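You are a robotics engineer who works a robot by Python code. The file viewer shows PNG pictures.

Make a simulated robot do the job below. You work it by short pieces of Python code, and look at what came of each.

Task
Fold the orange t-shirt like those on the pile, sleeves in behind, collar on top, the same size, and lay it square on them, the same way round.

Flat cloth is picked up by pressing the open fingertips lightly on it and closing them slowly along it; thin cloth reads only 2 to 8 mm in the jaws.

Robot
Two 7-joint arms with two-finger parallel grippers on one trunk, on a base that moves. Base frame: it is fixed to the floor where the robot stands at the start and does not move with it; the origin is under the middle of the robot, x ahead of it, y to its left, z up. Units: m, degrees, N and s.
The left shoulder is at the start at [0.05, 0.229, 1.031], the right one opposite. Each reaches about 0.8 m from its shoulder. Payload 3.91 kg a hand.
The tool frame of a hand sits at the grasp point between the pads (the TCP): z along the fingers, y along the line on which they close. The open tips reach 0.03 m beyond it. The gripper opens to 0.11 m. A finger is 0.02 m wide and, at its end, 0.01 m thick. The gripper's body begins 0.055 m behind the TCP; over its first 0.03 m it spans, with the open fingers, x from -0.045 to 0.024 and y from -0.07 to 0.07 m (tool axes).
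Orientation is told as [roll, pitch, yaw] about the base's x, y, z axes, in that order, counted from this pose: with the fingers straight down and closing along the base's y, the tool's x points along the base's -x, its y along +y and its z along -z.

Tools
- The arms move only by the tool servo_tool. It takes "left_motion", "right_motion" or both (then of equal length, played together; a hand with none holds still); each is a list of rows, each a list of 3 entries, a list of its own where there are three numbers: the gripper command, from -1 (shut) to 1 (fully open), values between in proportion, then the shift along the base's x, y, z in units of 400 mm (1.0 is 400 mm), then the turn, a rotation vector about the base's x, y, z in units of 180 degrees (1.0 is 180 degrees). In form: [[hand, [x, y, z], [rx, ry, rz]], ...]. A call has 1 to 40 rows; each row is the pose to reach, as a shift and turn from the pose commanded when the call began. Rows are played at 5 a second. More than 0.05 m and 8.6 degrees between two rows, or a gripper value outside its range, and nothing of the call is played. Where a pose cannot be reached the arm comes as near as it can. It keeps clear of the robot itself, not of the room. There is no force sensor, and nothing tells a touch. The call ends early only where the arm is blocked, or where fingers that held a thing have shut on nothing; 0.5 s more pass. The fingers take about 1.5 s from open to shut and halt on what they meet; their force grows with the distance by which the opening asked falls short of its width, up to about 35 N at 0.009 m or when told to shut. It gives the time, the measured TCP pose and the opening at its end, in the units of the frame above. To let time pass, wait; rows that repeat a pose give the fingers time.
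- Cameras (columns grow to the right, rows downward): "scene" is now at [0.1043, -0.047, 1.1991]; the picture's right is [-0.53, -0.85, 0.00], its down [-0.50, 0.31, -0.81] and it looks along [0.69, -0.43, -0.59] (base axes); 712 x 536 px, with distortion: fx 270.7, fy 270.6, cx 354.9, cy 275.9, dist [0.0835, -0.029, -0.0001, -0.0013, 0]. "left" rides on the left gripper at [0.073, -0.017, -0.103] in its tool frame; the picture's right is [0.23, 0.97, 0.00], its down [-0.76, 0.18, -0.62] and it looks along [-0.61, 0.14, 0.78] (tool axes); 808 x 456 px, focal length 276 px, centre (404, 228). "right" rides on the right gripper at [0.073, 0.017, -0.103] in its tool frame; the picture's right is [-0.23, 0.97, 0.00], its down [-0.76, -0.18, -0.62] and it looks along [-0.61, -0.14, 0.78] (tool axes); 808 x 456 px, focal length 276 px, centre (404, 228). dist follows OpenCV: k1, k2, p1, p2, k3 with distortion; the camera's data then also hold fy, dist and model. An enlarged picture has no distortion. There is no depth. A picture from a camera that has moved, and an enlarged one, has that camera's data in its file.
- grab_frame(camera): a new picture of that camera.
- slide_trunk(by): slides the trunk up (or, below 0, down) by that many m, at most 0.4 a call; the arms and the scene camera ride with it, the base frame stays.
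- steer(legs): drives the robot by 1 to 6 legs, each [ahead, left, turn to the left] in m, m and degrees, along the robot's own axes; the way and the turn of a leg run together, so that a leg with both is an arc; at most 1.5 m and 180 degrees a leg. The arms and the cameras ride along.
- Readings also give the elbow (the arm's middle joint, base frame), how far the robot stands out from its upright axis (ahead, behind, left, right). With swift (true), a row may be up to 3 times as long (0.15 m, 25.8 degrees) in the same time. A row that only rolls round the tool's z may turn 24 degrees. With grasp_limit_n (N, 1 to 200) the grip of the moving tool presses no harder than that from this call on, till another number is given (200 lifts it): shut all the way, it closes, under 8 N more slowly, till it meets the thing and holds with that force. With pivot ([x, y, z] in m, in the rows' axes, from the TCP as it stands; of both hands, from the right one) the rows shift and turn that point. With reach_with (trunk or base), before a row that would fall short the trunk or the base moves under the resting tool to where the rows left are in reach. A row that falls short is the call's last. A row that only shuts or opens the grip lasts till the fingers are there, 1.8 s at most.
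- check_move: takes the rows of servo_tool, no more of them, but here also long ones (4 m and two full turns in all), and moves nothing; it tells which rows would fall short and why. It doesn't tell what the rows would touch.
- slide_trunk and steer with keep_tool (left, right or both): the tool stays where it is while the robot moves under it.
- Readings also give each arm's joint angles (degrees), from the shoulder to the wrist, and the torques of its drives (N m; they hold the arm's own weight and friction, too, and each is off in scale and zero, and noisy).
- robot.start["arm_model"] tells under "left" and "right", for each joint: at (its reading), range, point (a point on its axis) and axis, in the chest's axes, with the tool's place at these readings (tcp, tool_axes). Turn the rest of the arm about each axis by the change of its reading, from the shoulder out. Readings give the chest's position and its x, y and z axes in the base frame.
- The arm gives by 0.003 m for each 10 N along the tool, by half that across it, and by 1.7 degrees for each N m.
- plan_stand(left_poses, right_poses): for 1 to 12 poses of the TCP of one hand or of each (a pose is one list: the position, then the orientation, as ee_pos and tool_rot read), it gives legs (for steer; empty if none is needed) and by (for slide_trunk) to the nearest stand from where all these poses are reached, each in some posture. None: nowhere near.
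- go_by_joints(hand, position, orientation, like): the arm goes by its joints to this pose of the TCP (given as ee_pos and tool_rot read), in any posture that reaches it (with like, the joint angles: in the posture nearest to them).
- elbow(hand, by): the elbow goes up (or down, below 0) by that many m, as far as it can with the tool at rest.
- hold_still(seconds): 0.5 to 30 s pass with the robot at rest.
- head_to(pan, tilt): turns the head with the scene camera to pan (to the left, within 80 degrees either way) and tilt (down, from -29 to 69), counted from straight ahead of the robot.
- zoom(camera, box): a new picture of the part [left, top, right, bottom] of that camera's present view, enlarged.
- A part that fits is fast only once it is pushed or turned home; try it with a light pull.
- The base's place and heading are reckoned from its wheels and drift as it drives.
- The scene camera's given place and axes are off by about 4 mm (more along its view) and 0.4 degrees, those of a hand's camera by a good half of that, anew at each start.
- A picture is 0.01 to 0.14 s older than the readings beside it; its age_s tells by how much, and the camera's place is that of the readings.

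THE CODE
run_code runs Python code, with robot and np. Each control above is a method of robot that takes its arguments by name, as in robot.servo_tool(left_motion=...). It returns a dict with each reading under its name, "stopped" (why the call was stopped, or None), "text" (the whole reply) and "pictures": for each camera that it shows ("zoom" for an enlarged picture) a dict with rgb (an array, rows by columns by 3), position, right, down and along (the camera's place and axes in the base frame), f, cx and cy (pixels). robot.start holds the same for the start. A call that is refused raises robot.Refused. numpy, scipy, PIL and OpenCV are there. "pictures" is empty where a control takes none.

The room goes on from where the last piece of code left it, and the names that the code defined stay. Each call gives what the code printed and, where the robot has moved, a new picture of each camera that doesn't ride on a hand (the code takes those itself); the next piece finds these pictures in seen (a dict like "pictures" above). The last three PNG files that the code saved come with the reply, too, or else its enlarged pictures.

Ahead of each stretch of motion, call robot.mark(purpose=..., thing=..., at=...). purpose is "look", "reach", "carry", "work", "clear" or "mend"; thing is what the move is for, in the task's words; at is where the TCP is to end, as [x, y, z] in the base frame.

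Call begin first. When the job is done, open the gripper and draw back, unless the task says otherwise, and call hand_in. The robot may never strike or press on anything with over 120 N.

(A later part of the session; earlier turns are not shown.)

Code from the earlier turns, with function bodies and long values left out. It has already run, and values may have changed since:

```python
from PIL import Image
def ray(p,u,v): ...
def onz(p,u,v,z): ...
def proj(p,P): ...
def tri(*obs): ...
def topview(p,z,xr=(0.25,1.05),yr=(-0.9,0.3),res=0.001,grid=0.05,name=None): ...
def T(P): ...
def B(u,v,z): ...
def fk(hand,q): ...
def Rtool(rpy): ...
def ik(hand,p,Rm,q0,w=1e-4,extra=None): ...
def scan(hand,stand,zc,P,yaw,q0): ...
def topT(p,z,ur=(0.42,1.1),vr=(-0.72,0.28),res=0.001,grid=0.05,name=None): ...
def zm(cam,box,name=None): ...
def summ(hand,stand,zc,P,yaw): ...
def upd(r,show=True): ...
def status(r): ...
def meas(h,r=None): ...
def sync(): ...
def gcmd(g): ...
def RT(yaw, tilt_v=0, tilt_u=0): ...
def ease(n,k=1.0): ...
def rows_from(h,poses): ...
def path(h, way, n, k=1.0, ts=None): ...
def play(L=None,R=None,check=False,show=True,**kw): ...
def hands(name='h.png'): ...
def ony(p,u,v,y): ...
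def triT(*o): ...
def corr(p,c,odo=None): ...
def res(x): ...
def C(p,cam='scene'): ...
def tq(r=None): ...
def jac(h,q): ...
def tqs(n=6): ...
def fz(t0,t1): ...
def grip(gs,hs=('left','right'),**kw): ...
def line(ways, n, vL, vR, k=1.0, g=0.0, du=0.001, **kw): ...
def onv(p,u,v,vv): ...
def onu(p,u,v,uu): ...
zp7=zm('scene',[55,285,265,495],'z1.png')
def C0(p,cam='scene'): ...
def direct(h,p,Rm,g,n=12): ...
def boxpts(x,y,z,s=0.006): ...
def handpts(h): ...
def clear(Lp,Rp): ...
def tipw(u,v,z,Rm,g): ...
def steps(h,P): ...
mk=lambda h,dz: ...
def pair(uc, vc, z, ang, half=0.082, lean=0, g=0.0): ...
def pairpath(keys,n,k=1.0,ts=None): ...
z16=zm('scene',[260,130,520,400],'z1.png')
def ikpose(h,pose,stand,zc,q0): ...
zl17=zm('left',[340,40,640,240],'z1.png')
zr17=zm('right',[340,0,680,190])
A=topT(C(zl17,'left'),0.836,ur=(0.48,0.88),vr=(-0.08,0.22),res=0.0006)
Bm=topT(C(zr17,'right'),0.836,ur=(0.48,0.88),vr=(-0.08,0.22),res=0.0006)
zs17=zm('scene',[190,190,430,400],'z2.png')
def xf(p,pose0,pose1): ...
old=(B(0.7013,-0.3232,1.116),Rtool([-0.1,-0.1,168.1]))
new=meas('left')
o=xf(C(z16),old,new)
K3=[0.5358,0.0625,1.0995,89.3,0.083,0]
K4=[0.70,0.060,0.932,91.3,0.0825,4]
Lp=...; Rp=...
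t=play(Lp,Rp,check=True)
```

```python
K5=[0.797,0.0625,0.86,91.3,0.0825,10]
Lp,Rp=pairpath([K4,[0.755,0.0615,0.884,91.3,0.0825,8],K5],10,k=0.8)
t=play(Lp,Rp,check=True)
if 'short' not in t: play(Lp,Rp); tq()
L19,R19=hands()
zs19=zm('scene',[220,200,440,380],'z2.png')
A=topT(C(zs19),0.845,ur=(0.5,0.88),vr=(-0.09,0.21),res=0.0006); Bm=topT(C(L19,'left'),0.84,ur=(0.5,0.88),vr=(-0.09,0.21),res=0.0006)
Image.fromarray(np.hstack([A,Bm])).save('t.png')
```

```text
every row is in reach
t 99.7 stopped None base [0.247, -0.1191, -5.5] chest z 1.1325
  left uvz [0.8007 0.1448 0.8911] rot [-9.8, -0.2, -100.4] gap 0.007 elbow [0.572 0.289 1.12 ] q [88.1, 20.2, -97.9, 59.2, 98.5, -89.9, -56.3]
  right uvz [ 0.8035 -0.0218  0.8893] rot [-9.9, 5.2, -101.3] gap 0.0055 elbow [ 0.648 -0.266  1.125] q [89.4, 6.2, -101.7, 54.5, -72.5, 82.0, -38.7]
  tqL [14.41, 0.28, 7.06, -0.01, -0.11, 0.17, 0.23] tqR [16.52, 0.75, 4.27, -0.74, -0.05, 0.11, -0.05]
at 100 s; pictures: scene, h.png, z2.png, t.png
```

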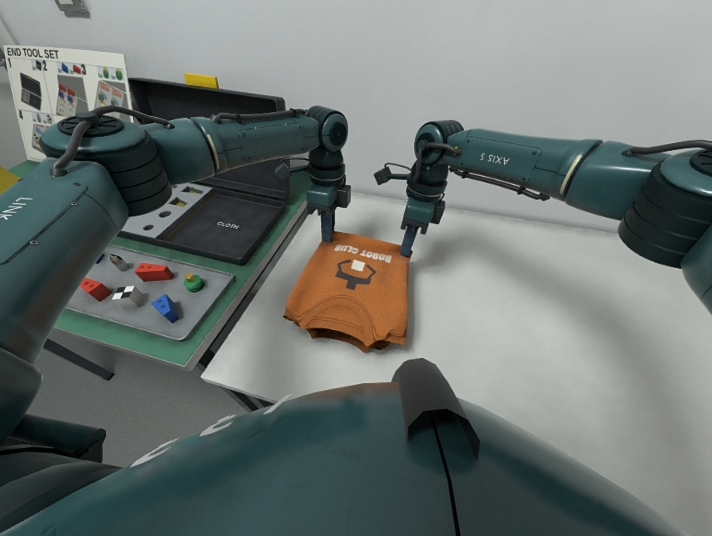

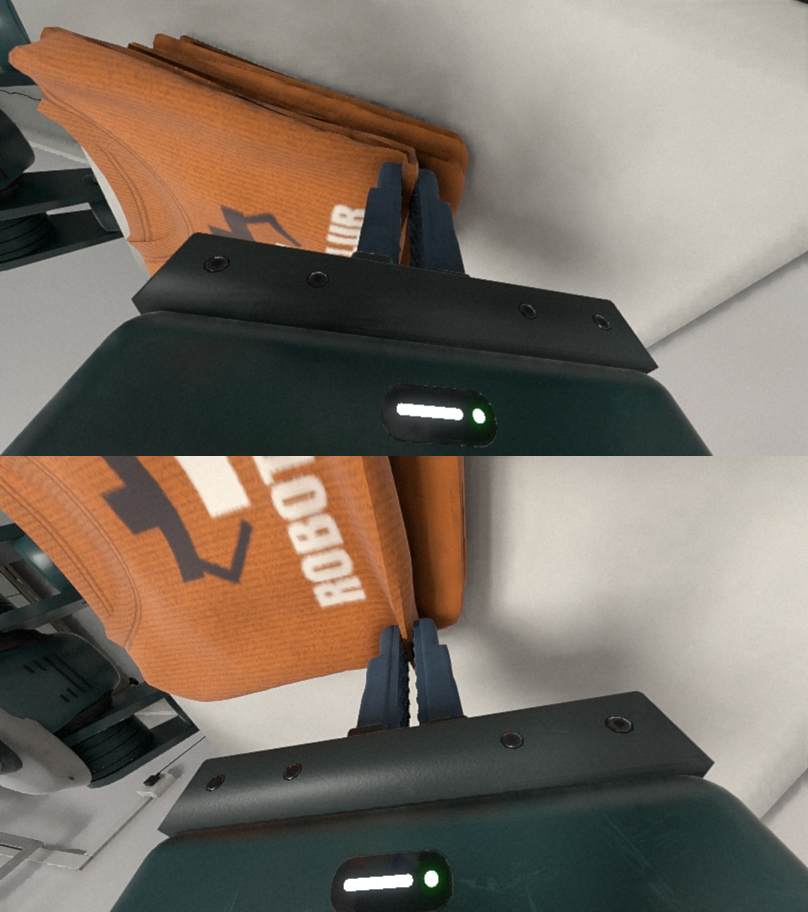

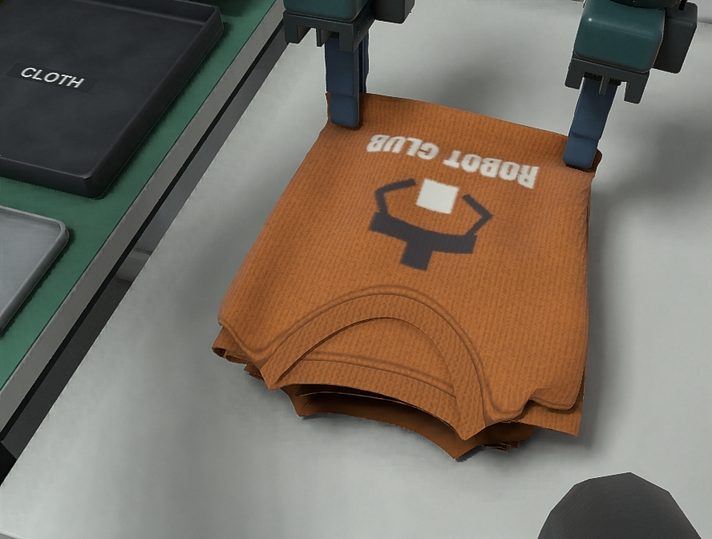

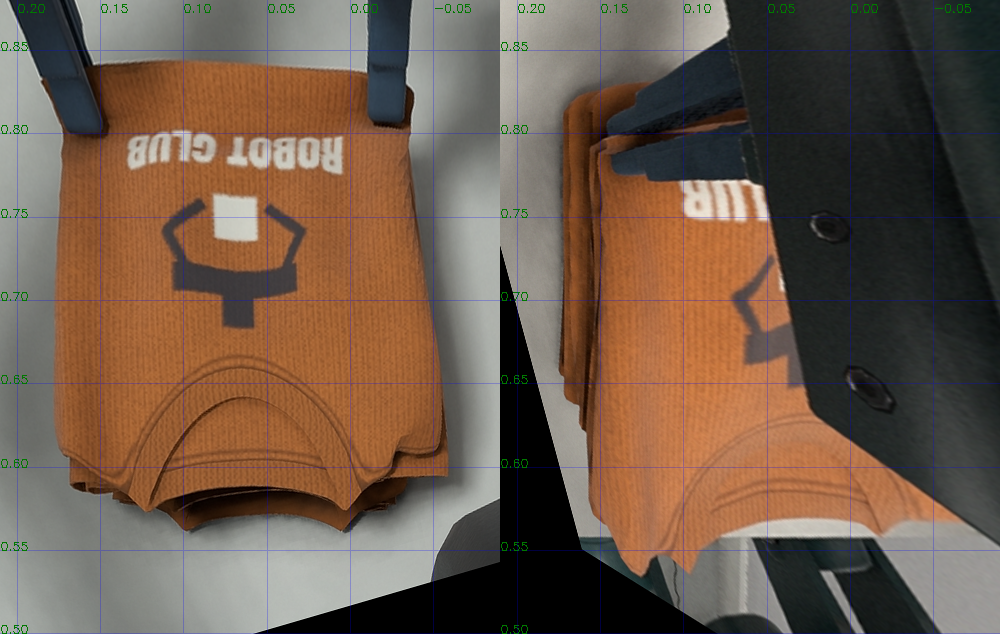

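```python
zs19b=zm('scene',[275,290,425,365],'z1.png')
zl19=zm('left',[0,10,300,250],'z2.png'); zr19=zm('right',[40,80,480,270],'z3.png')
```

```text
at 100 s; pictures: z1.png, z2.png, z3.png
```

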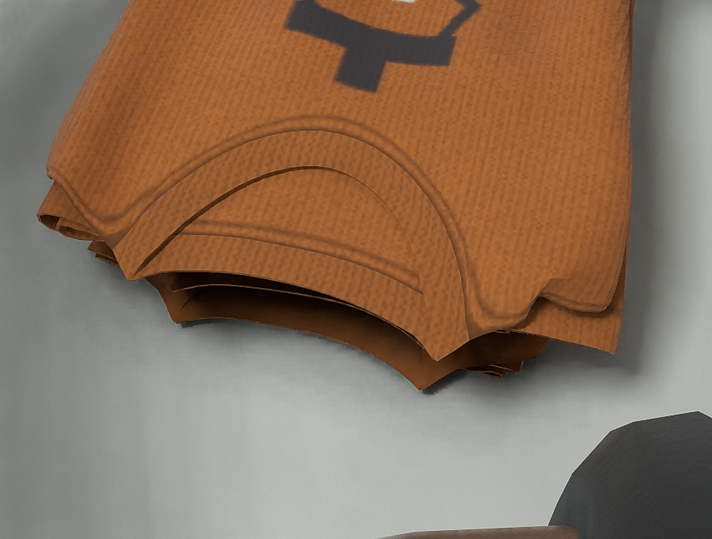

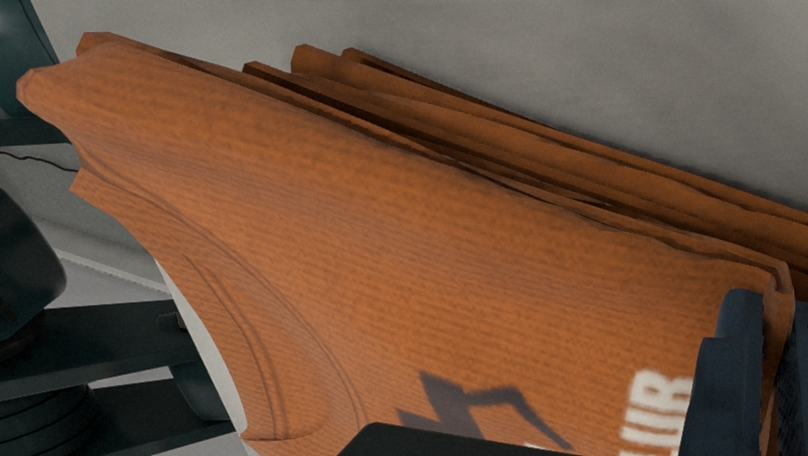

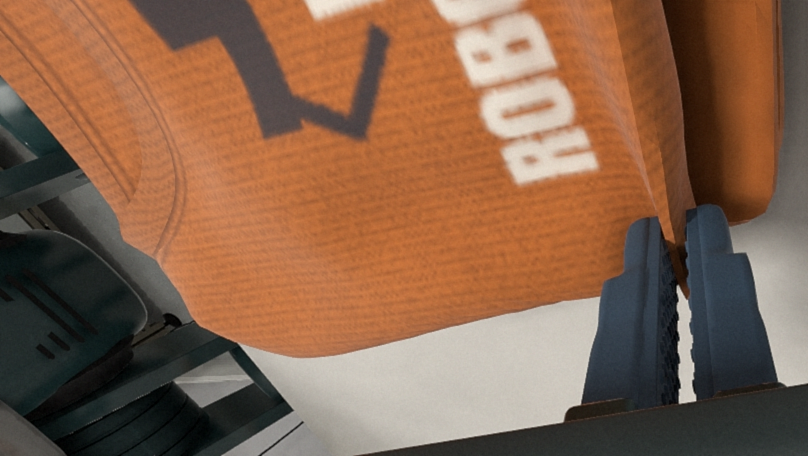

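```python
s_=C(zs19b); l_=C(zl19,'left'); r_=C(zr19,'right')
print('neck L',triT((s_,130,279),(l_,70,189)))
print('neck R',triT((s_,437,360),(r_,122,240)),triT((s_,437,360),(l_,243,438)))
print('shoulder L',triT((s_,49,172),(l_,25,80)))
print('hem L',triT((s_,39,215),(l_,85,35)))
print('logo',triT((s_,447,66),(r_,266,139)), 'sq',triT((C(zs19),437,197),(C(R19,'right'),208,20)))
for z in (0.835,0.85,0.865): print(z,'hemR',T(onz(s_,615,353,z)).round(3),'shR',T(onz(s_,612,300,z)).round(3),'shL',T(onz(s_,49,172,z)).round(3),'hemL',T(onz(s_,39,215,z)).round(3),'Rcam edge',T(onz(r_,310,357,z)).round(3))
print('pile bottom neck',T(onz(s_,180,323,0.79)).round(3),T(onz(s_,421,391,0.79)).round(3))
print('earlier bottom neck',T(onz(C(zp7),295,478,0.79)).round(3),T(onz(C(zp7),488,369,0.79)).round(3))
```

```text
neck L (array([0.5677, 0.1141, 0.8599]), [0.0024, 0.0024])
neck R (array([0.5703, 0.0021, 0.8533]), [0.0005, 0.0005]) (array([ 5.741e-01, -1.000e-04,  8.498e-01]), [0.0029, 0.0029])
shoulder L (array([0.5941, 0.1544, 0.8742]), [0.0037, 0.0037])
hem L (array([0.5869, 0.1609, 0.8519]), [0.0029, 0.0029])
logo (array([0.6862, 0.0281, 0.8702]), [0.0002, 0.0002]) sq (array([0.7277, 0.0631, 0.8692]), [0.0004, 0.0004])
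0.835 hemR [ 0.6   -0.059  0.835] shR [ 0.621 -0.054  0.835] shL [0.614 0.177 0.835] hemL [0.595 0.172 0.835] Rcam edge [ 0.592 -0.072  0.835]
0.85 hemR [ 0.592 -0.058  0.85 ] shR [ 0.613 -0.054  0.85 ] shL [0.606 0.17  0.85 ] hemL [0.587 0.165 0.85 ] Rcam edge [ 0.615 -0.061  0.85 ]
0.865 hemR [ 0.585 -0.058  0.865] shR [ 0.604 -0.053  0.865] shL [0.598 0.162 0.865] hemL [0.579 0.158 0.865] Rcam edge [ 0.637 -0.051  0.865]
pile bottom neck [0.586 0.114 0.79 ] [0.585 0.01  0.79 ]
earlier bottom neck [0.583 0.115 0.79 ] [0.582 0.009 0.79 ]
at 100 s; pictures: none, as the robot has not moved
```

```python
K6=[0.815,0.066,0.857,91.3,0.0825,12]
Lp,Rp=pairpath([K5,K6],4)
t=play(Lp,Rp,check=True)
if 'short' not in t:
    play(Lp,Rp); tq()
    L20,R20=hands('h0.png')
    robot.mark(purpose='clear',thing='orange t-shirt',at=B(0.82,0.16,0.97).tolist())
    grip([0.028],show=False)
    Lp=path('left',[pair(0.821,0.066,0.895,91.3,0.084,10,0.03)[0],pair(0.80,0.066,0.96,91.3,0.11,0,0.04)[0]],8,k=0.8)
    Rp=path('right',[pair(0.821,0.066,0.895,91.3,0.084,10,0.03)[1],pair(0.80,0.066,0.96,91.3,0.13,0,0.04)[1]],8,k=0.8)
    t=play(Lp,Rp,check=True)
    if 'short' not in t: play(Lp,Rp)
L21,R21=hands()
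zs21=zm('scene',[250,215,440,365],'z2.png')
A=topT(C(zs21),0.855,ur=(0.5,0.88),vr=(-0.09,0.21),res=0.0006); Bm=topT(C(L21,'left'),0.85,ur=(0.5,0.88),vr=(-0.09,0.21),res=0.0006)
Image.fromarray(np.hstack([A,Bm])).save('t.png')
```

```text
every row is in reach
t 100.9 stopped None base [0.247, -0.1191, -5.5] chest z 1.1324
  left uvz [0.8191 0.1478 0.8882] rot [-11.8, -0.1, -100.5] gap 0.007 elbow [0.583 0.261 1.114] q [87.0, 14.6, -97.5, 46.9, 99.1, -92.5, -63.0]
  right uvz [ 0.8216 -0.0184  0.8871] rot [-12.0, 5.0, -101.7] gap 0.0055 elbow [ 0.643 -0.236  1.116] q [87.7, 0.5, -101.1, 40.9, -71.0, 86.0, -45.7]
  tqL [15.48, -1.03, 5.54, -0.9, -0.13, 0.23, 0.15] tqR [15.23, 0.55, 2.93, -1.21, -0.25, -0.06, -0.09]
every row is in reach
t 103.9 stopped None base [0.2471, -0.1191, -5.5] chest z 1.1327
  left uvz [0.7985 0.176  0.9912] rot [0.0, -0.1, -100.6] gap 0.0402 elbow [0.544 0.336 1.176] q [99.4, 30.1, -96.8, 72.9, 98.5, -90.4, -52.7]
  right uvz [ 0.8032 -0.0661  0.9891] rot [-0.3, 4.9, -100.7] gap 0.039 elbow [ 0.638 -0.332  1.192] q [102.2, 18.4, -101.1, 73.7, -74.1, 82.5, -31.4]
at 104 s; pictures: scene, h.png, z2.png, t.png
```

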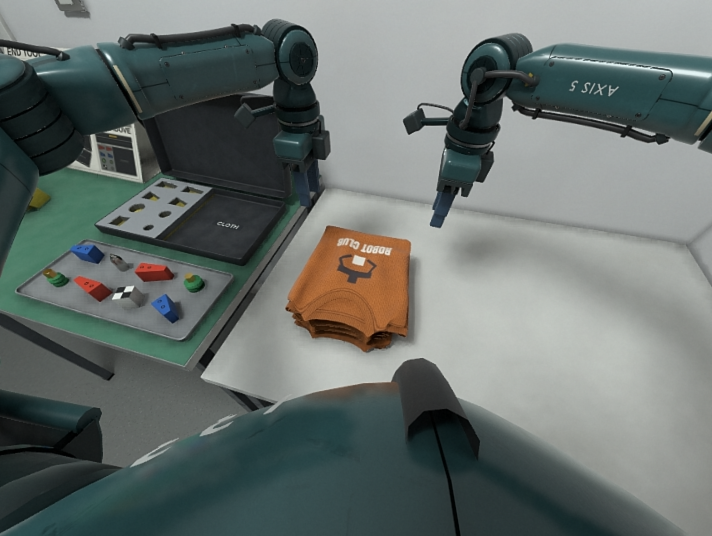

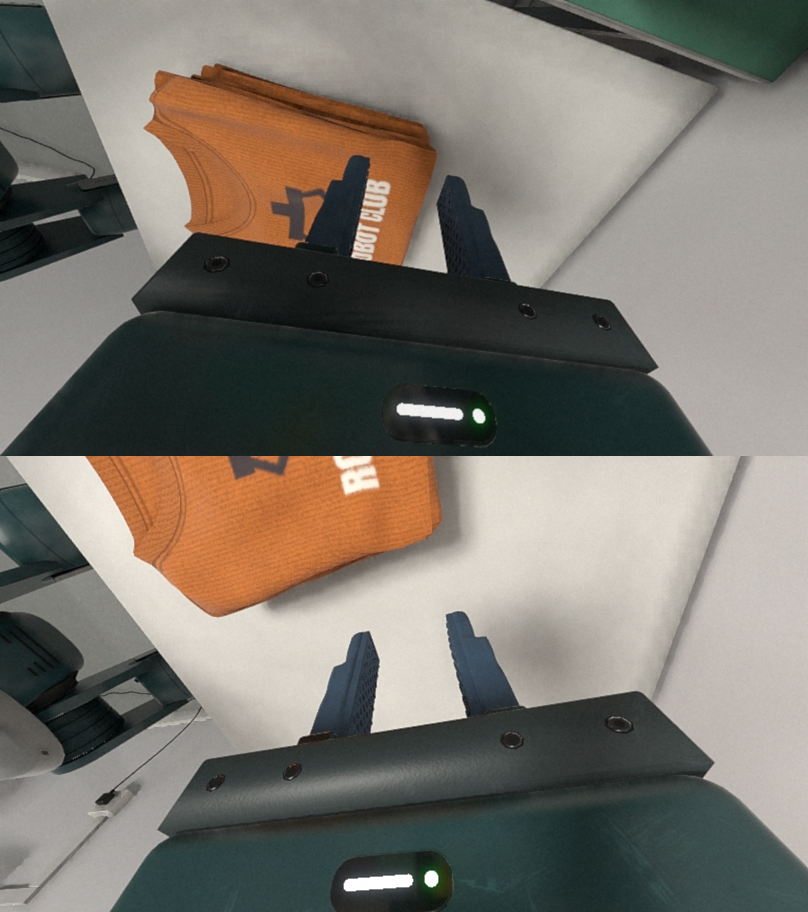

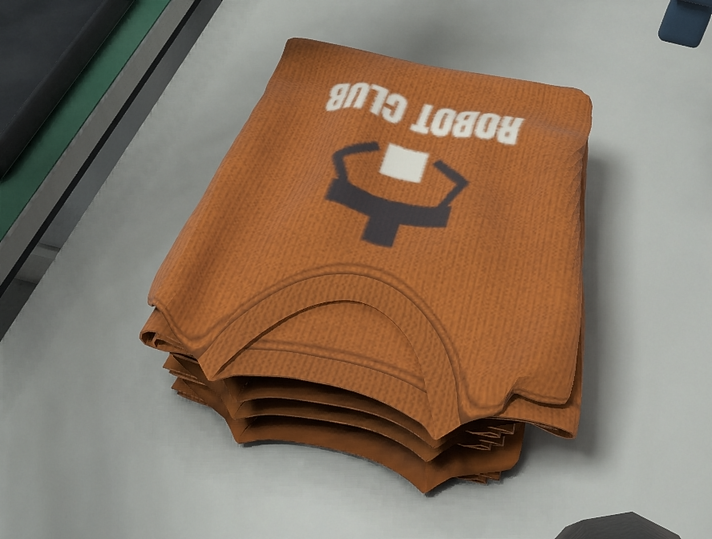

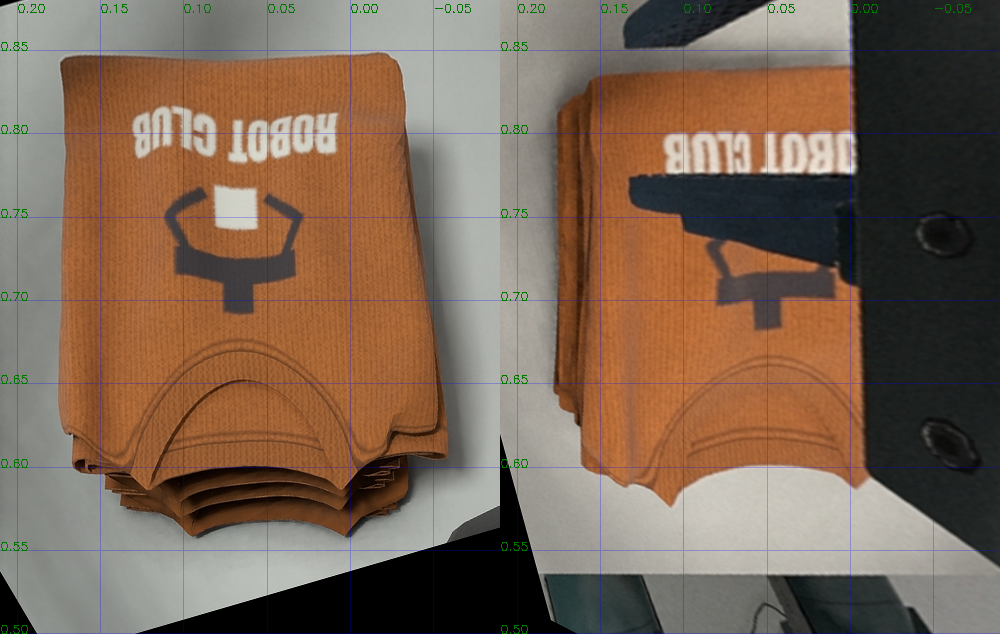

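```python
zl21=zm('left',[130,50,460,280],'z1.png'); zr21=zm('right',[80,0,460,180],'z2.png'); zs21b=zm('scene',[350,295,425,355],'z3.png')
```

```text
at 104 s; pictures: z1.png, z2.png, z3.png
```

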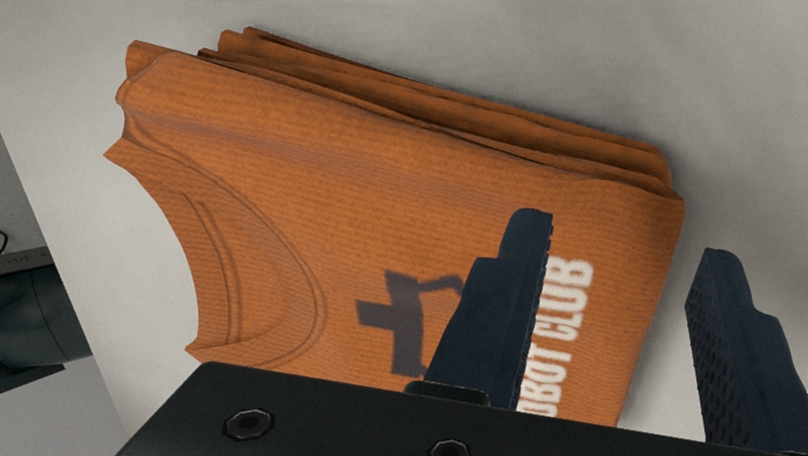

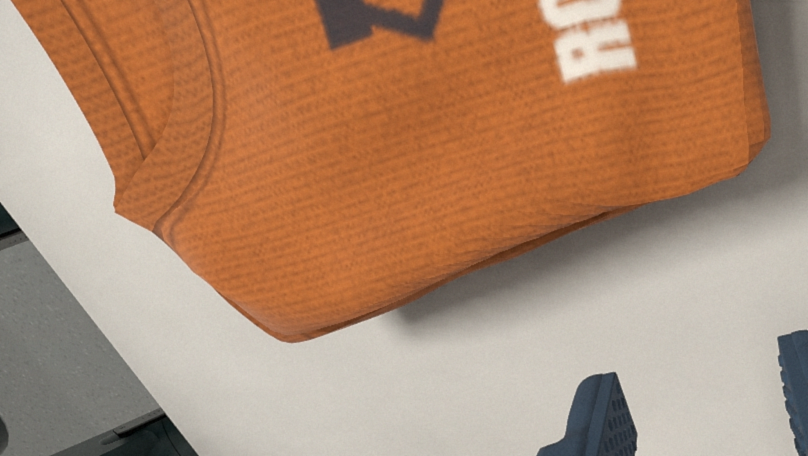

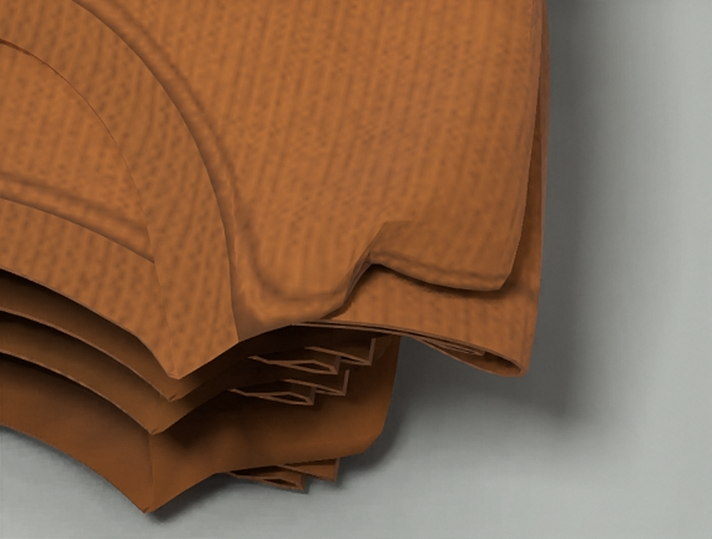

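```python
s_=C(zs21); sb=C(zs21b); l_=C(zl21,'left'); r_=C(zr21,'right')
print('neck L',triT((s_,210,380),(l_,104,154)))
print('neck R',triT((sb,175,379),(r_,115,211),(l_,186,349)))
print('logo L',triT((s_,324,197),(l_,385,270)),'logo R',triT((s_,447,228),(r_,330,50),(l_,392,374)))
print('logo stem',triT((s_,361,240),(l_,357,301)),'text R',triT((s_,519,144),(r_,563,85)),'text L',triT((s_,325,108),(l_,556,256)))
print('shoulder L',triT((s_,149,300),(l_,165,52)),'hem L',triT((s_,141,338),(l_,133,42)))
print('hem R',triT((sb,526,374),(r_,290,342)),'shoulder R',triT((sb,505,290),(r_,290,338)))
print('far L',triT((s_,290,39),(l_,684,200)),'far R',triT((s_,590,97),(r_,748,165)))
print('pile top neck R',T(onz(sb,170,401,0.83)).round(3),'pile hem R',T(onz(sb,372,364,0.82)).round(3),'bottom shoulder R',T(onz(sb,385,435,0.798)).round(3))
```

```text
neck L (array([0.5846, 0.1168, 0.8615]), [0.0025, 0.0025])
neck R (array([0.5881, 0.0038, 0.8561]), [0.0026, 0.0028, 0.0044])
logo L (array([0.7037, 0.098 , 0.8736]), [0.0022, 0.0022]) logo R (array([0.7035, 0.0288, 0.871 ]), [0.0018, 0.0034, 0.0045])
logo stem (array([0.6873, 0.0712, 0.8653]), [0.0029, 0.0029]) text R (array([0.769 , 0.0046, 0.8763]), [0.0006, 0.0006]) text L (array([0.7783, 0.1227, 0.8669]), [0.0029, 0.0029])
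shoulder L (array([0.6192, 0.1659, 0.8623]), [0.0022, 0.0022]) hem L (array([0.6017, 0.1636, 0.8532]), [0.0026, 0.0026])
hem R (array([ 0.6116, -0.0587,  0.8448]), [0.0004, 0.0004]) shoulder R (array([ 0.622 , -0.0529,  0.8567]), [0.0013, 0.0013])
far L (array([0.8272, 0.1644, 0.8706]), [0.0012, 0.0012]) far R (array([ 0.8215, -0.0287,  0.8742]), [0.0003, 0.0003])
pile top neck R [0.594 0.008 0.83 ] pile hem R [ 0.619 -0.029  0.82 ] bottom shoulder R [ 0.615 -0.035  0.798]
at 104 s; pictures: none, as the robot has not moved
```

```python
robot.mark(purpose='work',thing='orange t-shirt',at=B(0.665,-0.034,0.87).tolist())
RL=RT(-89); RR=RT(-89)
Lp=path('left',[tipw(0.71,0.2,0.91,RL,0.06),tipw(0.672,0.196,0.852,RL,0.06),tipw(0.668,0.184,0.846,RL,0.06)],13,ts=[0,0.5,0.87,1])
Rp=path('right',[tipw(0.71,-0.09,0.90,RR,0.06),tipw(0.669,-0.088,0.838,RR,0.06),tipw(0.665,-0.075,0.832,RR,0.06)],13,ts=[0,0.5,0.87,1])
print(steps('left',Lp),steps('right',Rp),min(clear(Lp,Rp)))
t=play(Lp,Rp,check=True)
if 'short' not in t:
    play(Lp,Rp,show=False); t0=tqs(1)
    Lp=path('left',[tipw(0.668,0.174,0.846,RL,0.06),tipw(0.668,0.171,0.846,RL,0.06)],9,ts=[0,0.55,1],k=0.5)
    Rp=path('right',[tipw(0.665,-0.053,0.833,RR,0.06),tipw(0.665,-0.035,0.841,RR,0.06)],9,ts=[0,0.55,1],k=0.5)
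    play(Lp,Rp); tq(); print(fz(t0,tqs(1)))
L22,R22=hands()
zs22=zm('scene',[250,215,440,365],'z2.png')
```

```text
(np.float64(0.025), np.float64(0.1)) (np.float64(0.028), np.float64(1.2)) 0.101
every row is in reach
t 109.4 stopped None base [0.2471, -0.1191, -5.5] chest z 1.1315
  left uvz [0.6684 0.1704 0.8762] rot [0.1, 0.0, -101.0] gap 0.0573 elbow [0.489 0.403 1.129] q [90.5, 46.5, -102.8, 108.9, 86.2, -78.1, -32.6]
  right uvz [ 0.6652 -0.0353  0.8712] rot [-0.1, -0.1, -100.8] gap 0.0593 elbow [ 0.645 -0.32   1.155] q [95.6, 15.9, -109.2, 100.7, -87.7, 71.8, -1.3]
  tqL [10.5, -0.86, 7.66, 0.61, 0.17, 0.34, 0.08] tqR [13.39, 0.14, 5.51, -0.18, 0.05, -0.27, 0.03]
{'left': 0.4, 'right': -0.1}
at 111 s; pictures: scene, h.png, z2.png
```

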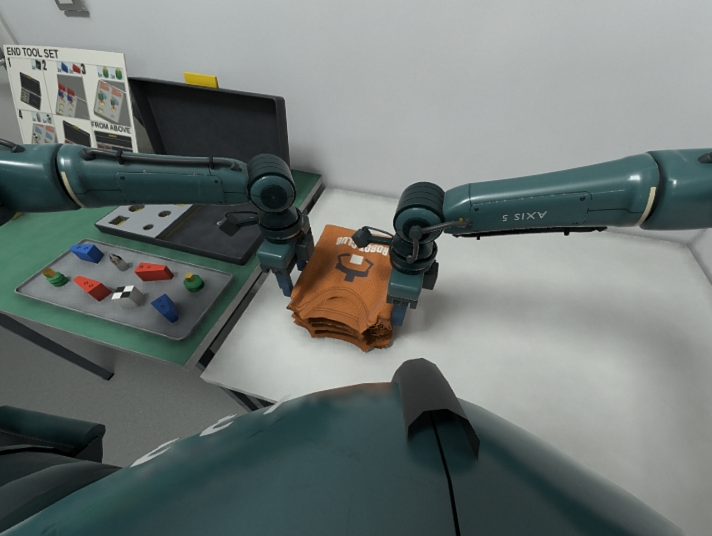

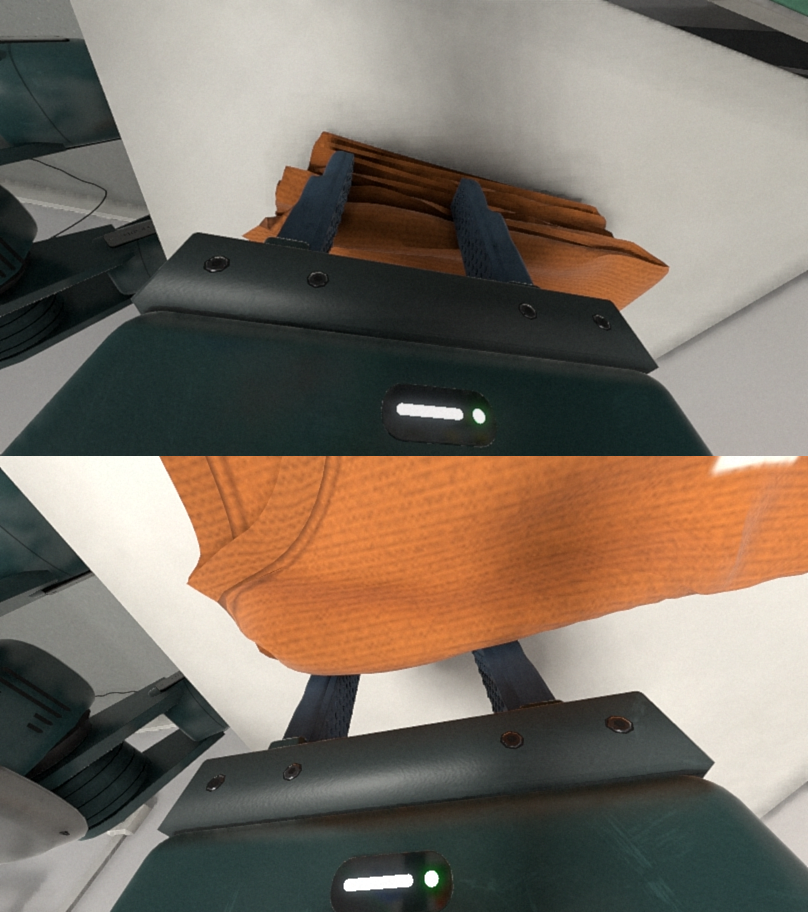

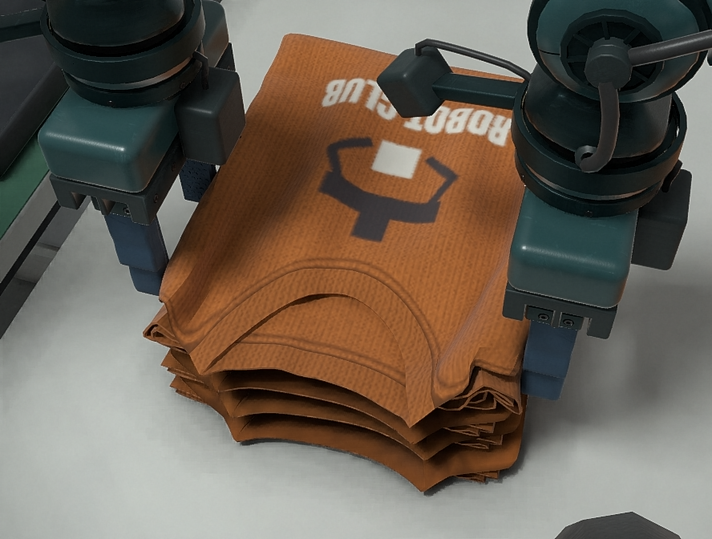

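```python
robot.mark(purpose='clear',thing='orange t-shirt',at=B(0.70,-0.12,0.98).tolist())
Lp=path('left',[tipw(0.668,0.195,0.85,RL,0.06),tipw(0.68,0.215,0.90,RL,0.08),tipw(0.70,0.22,0.96,RL,0.11)],13,ts=[0,0.35,0.68,1],k=0.8)
Rp=path('right',[tipw(0.665,-0.078,0.841,RR,0.06),tipw(0.68,-0.11,0.895,RR,0.08),tipw(0.70,-0.12,0.96,RR,0.11)],13,ts=[0,0.35,0.68,1],k=0.8)
t=play(Lp,Rp,check=True)
if 'short' not in t: play(Lp,Rp)
L23,R23=hands()
zs23=zm('scene',[250,215,440,365],'z2.png')
A=topT(C(zs23),0.86,ur=(0.5,0.88),vr=(-0.09,0.21),res=0.0006); Bm=topT(C(zs21),0.86,ur=(0.5,0.88),vr=(-0.09,0.21),res=0.0006)
Image.fromarray(np.hstack([A,Bm])).save('t.png')
```

```text
every row is in reach
t 113.7 stopped None base [0.2471, -0.1191, -5.5] chest z 1.1326
  left uvz [0.7004 0.2198 0.9907] rot [0.0, 0.0, -101.1] gap 0.11 elbow [0.472 0.414 1.173] q [101.3, 49.8, -96.3, 100.7, 97.5, -91.0, -45.0]
  right uvz [ 0.7    -0.1194  0.9903] rot [-0.1, 0.1, -101.0] gap 0.11 elbow [ 0.613 -0.405  1.214] q [108.2, 32.1, -103.5, 105.1, -75.9, 82.6, -14.3]
at 114 s; pictures: scene, h.png, z2.png, t.png
```

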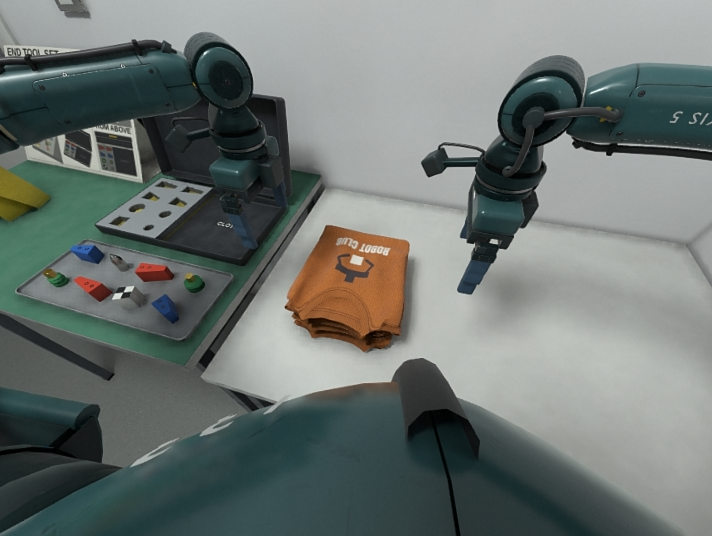

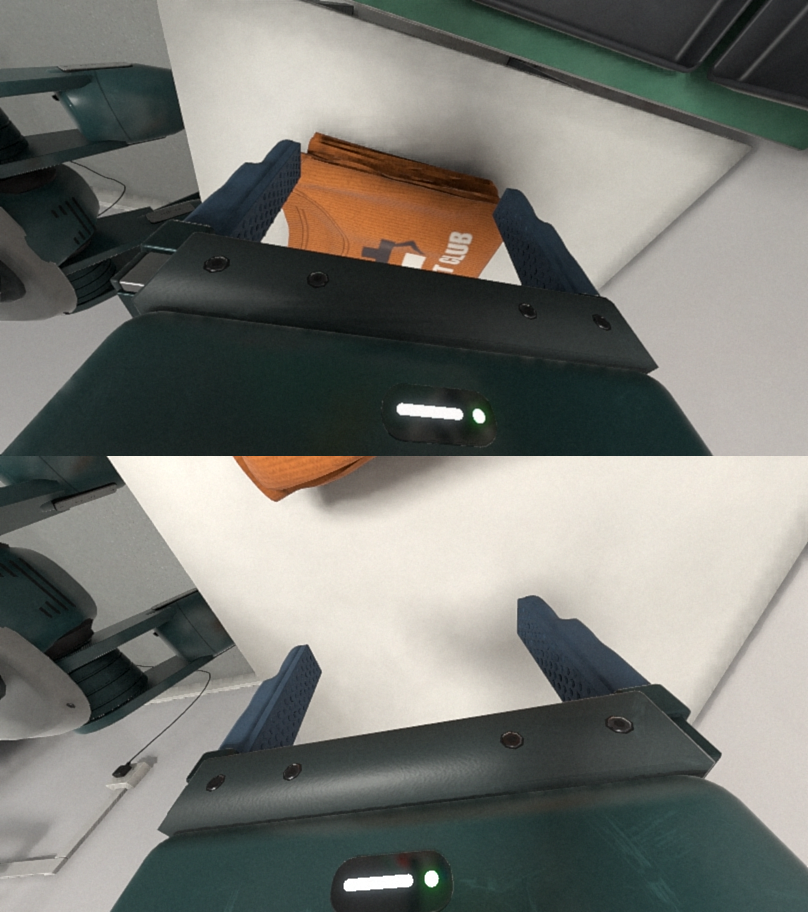

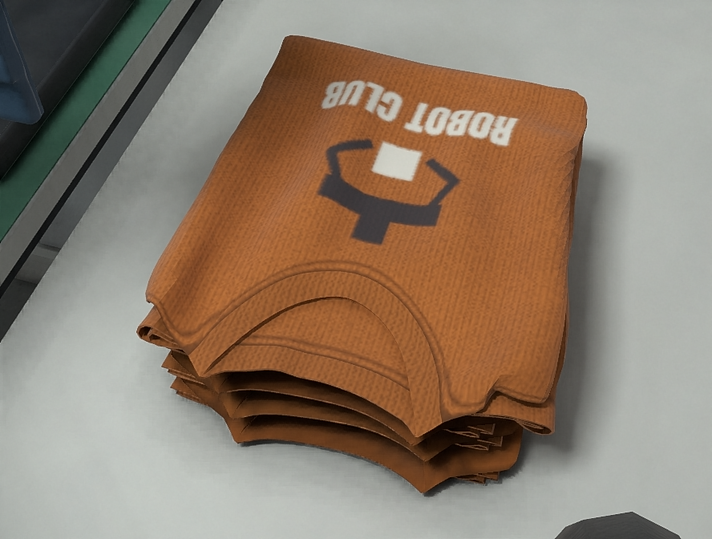

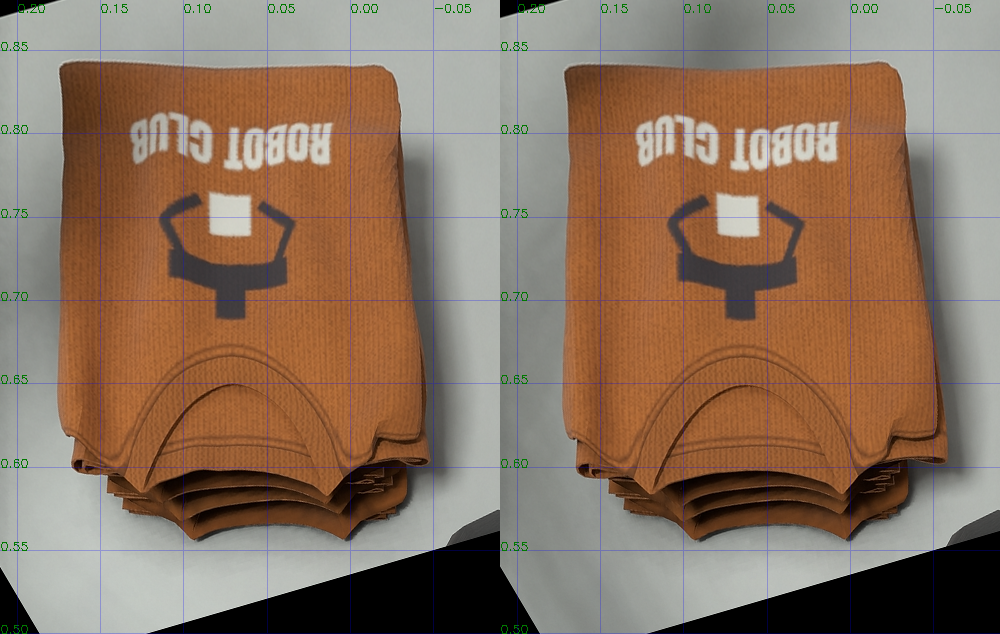

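```python
robot.mark(purpose='clear',thing='orange t-shirt',at=B(0.62,-0.19,1.06).tolist())
Lp=path('left',[tipw(0.62,0.26,1.03,RL,0.11)],7); Rp=path('right',[tipw(0.62,-0.19,1.03,RR,0.11)],7)
t=play(Lp,Rp,check=True)
if 'short' not in t: play(Lp,Rp)
zs24=zm('scene',[250,215,440,365],'z2.png'); s_=C(zs24)
print('change',np.abs(zs24['rgb'][20:500,130:600].astype(float)-zs23['rgb'][20:500,130:600]).mean())
for k,(u,v,z) in {'farL':(288,37,.871),'farR':(585,97,.874),'shL':(146,297,.863),'hemR':(555,432,.845),'neckL':(199,375,.86),'neckR':(418,439,.856),'pile bottom neckL':(238,443,.79),'pile bottom neckR':(424,493,.79)}.items(): print(k,T(onz(s_,u,v,z)).round(3))
```

```text
every row is in reach
t 115.5 stopped None base [0.2471, -0.1191, -5.5] chest z 1.1322
  left uvz [0.6207 0.2598 1.0603] rot [0.0, 0.0, -101.2] gap 0.11 elbow [0.399 0.453 1.187] q [111.3, 64.1, -92.7, 113.9, 105.3, -101.1, -44.4]
  right uvz [ 0.6197 -0.1893  1.0599] rot [0.0, -0.1, -101.0] gap 0.11 elbow [ 0.554 -0.483  1.239] q [119.7, 48.3, -98.7, 124.1, -66.1, 90.6, -10.2]
change 6.0061406619385345
farL [0.826 0.166 0.871]
farR [ 0.82  -0.026  0.874]
shL [0.619 0.17  0.863]
hemR [ 0.611 -0.049  0.845]
neckL [0.585 0.125 0.86 ]
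neckR [0.584 0.013 0.856]
pile bottom neckL [0.587 0.115 0.79 ]
pile bottom neckR [0.587 0.01  0.79 ]
at 115 s; pictures: scene, z2.png
```

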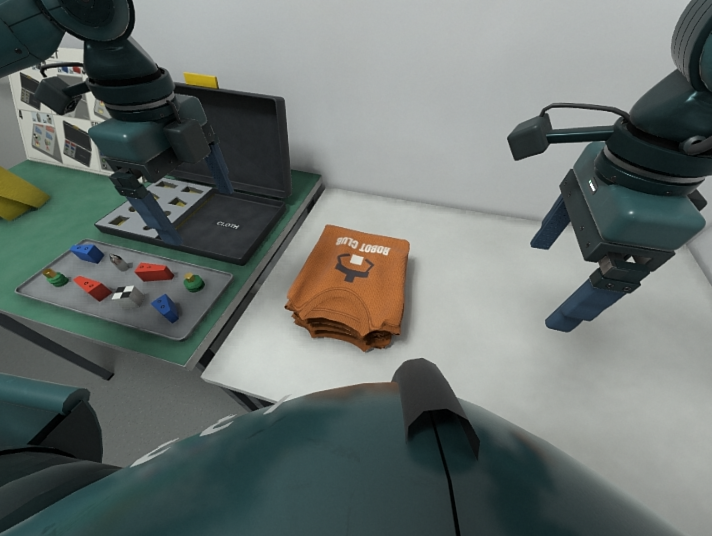

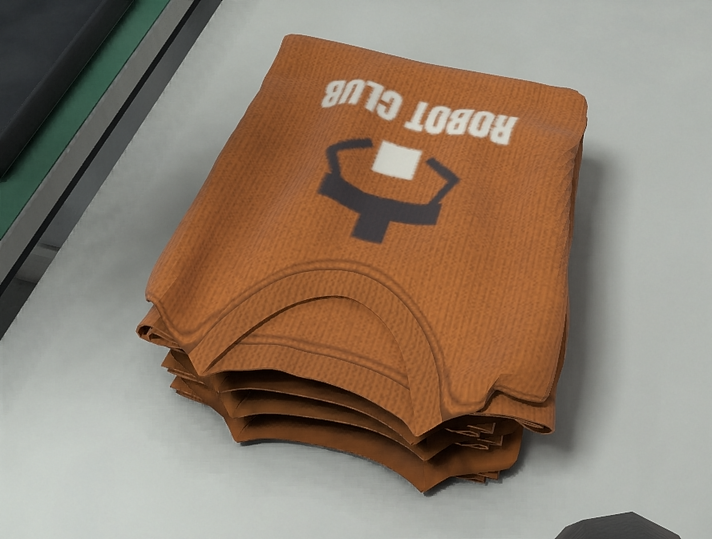

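Request:
hand_in()

```text
Handed in.
```

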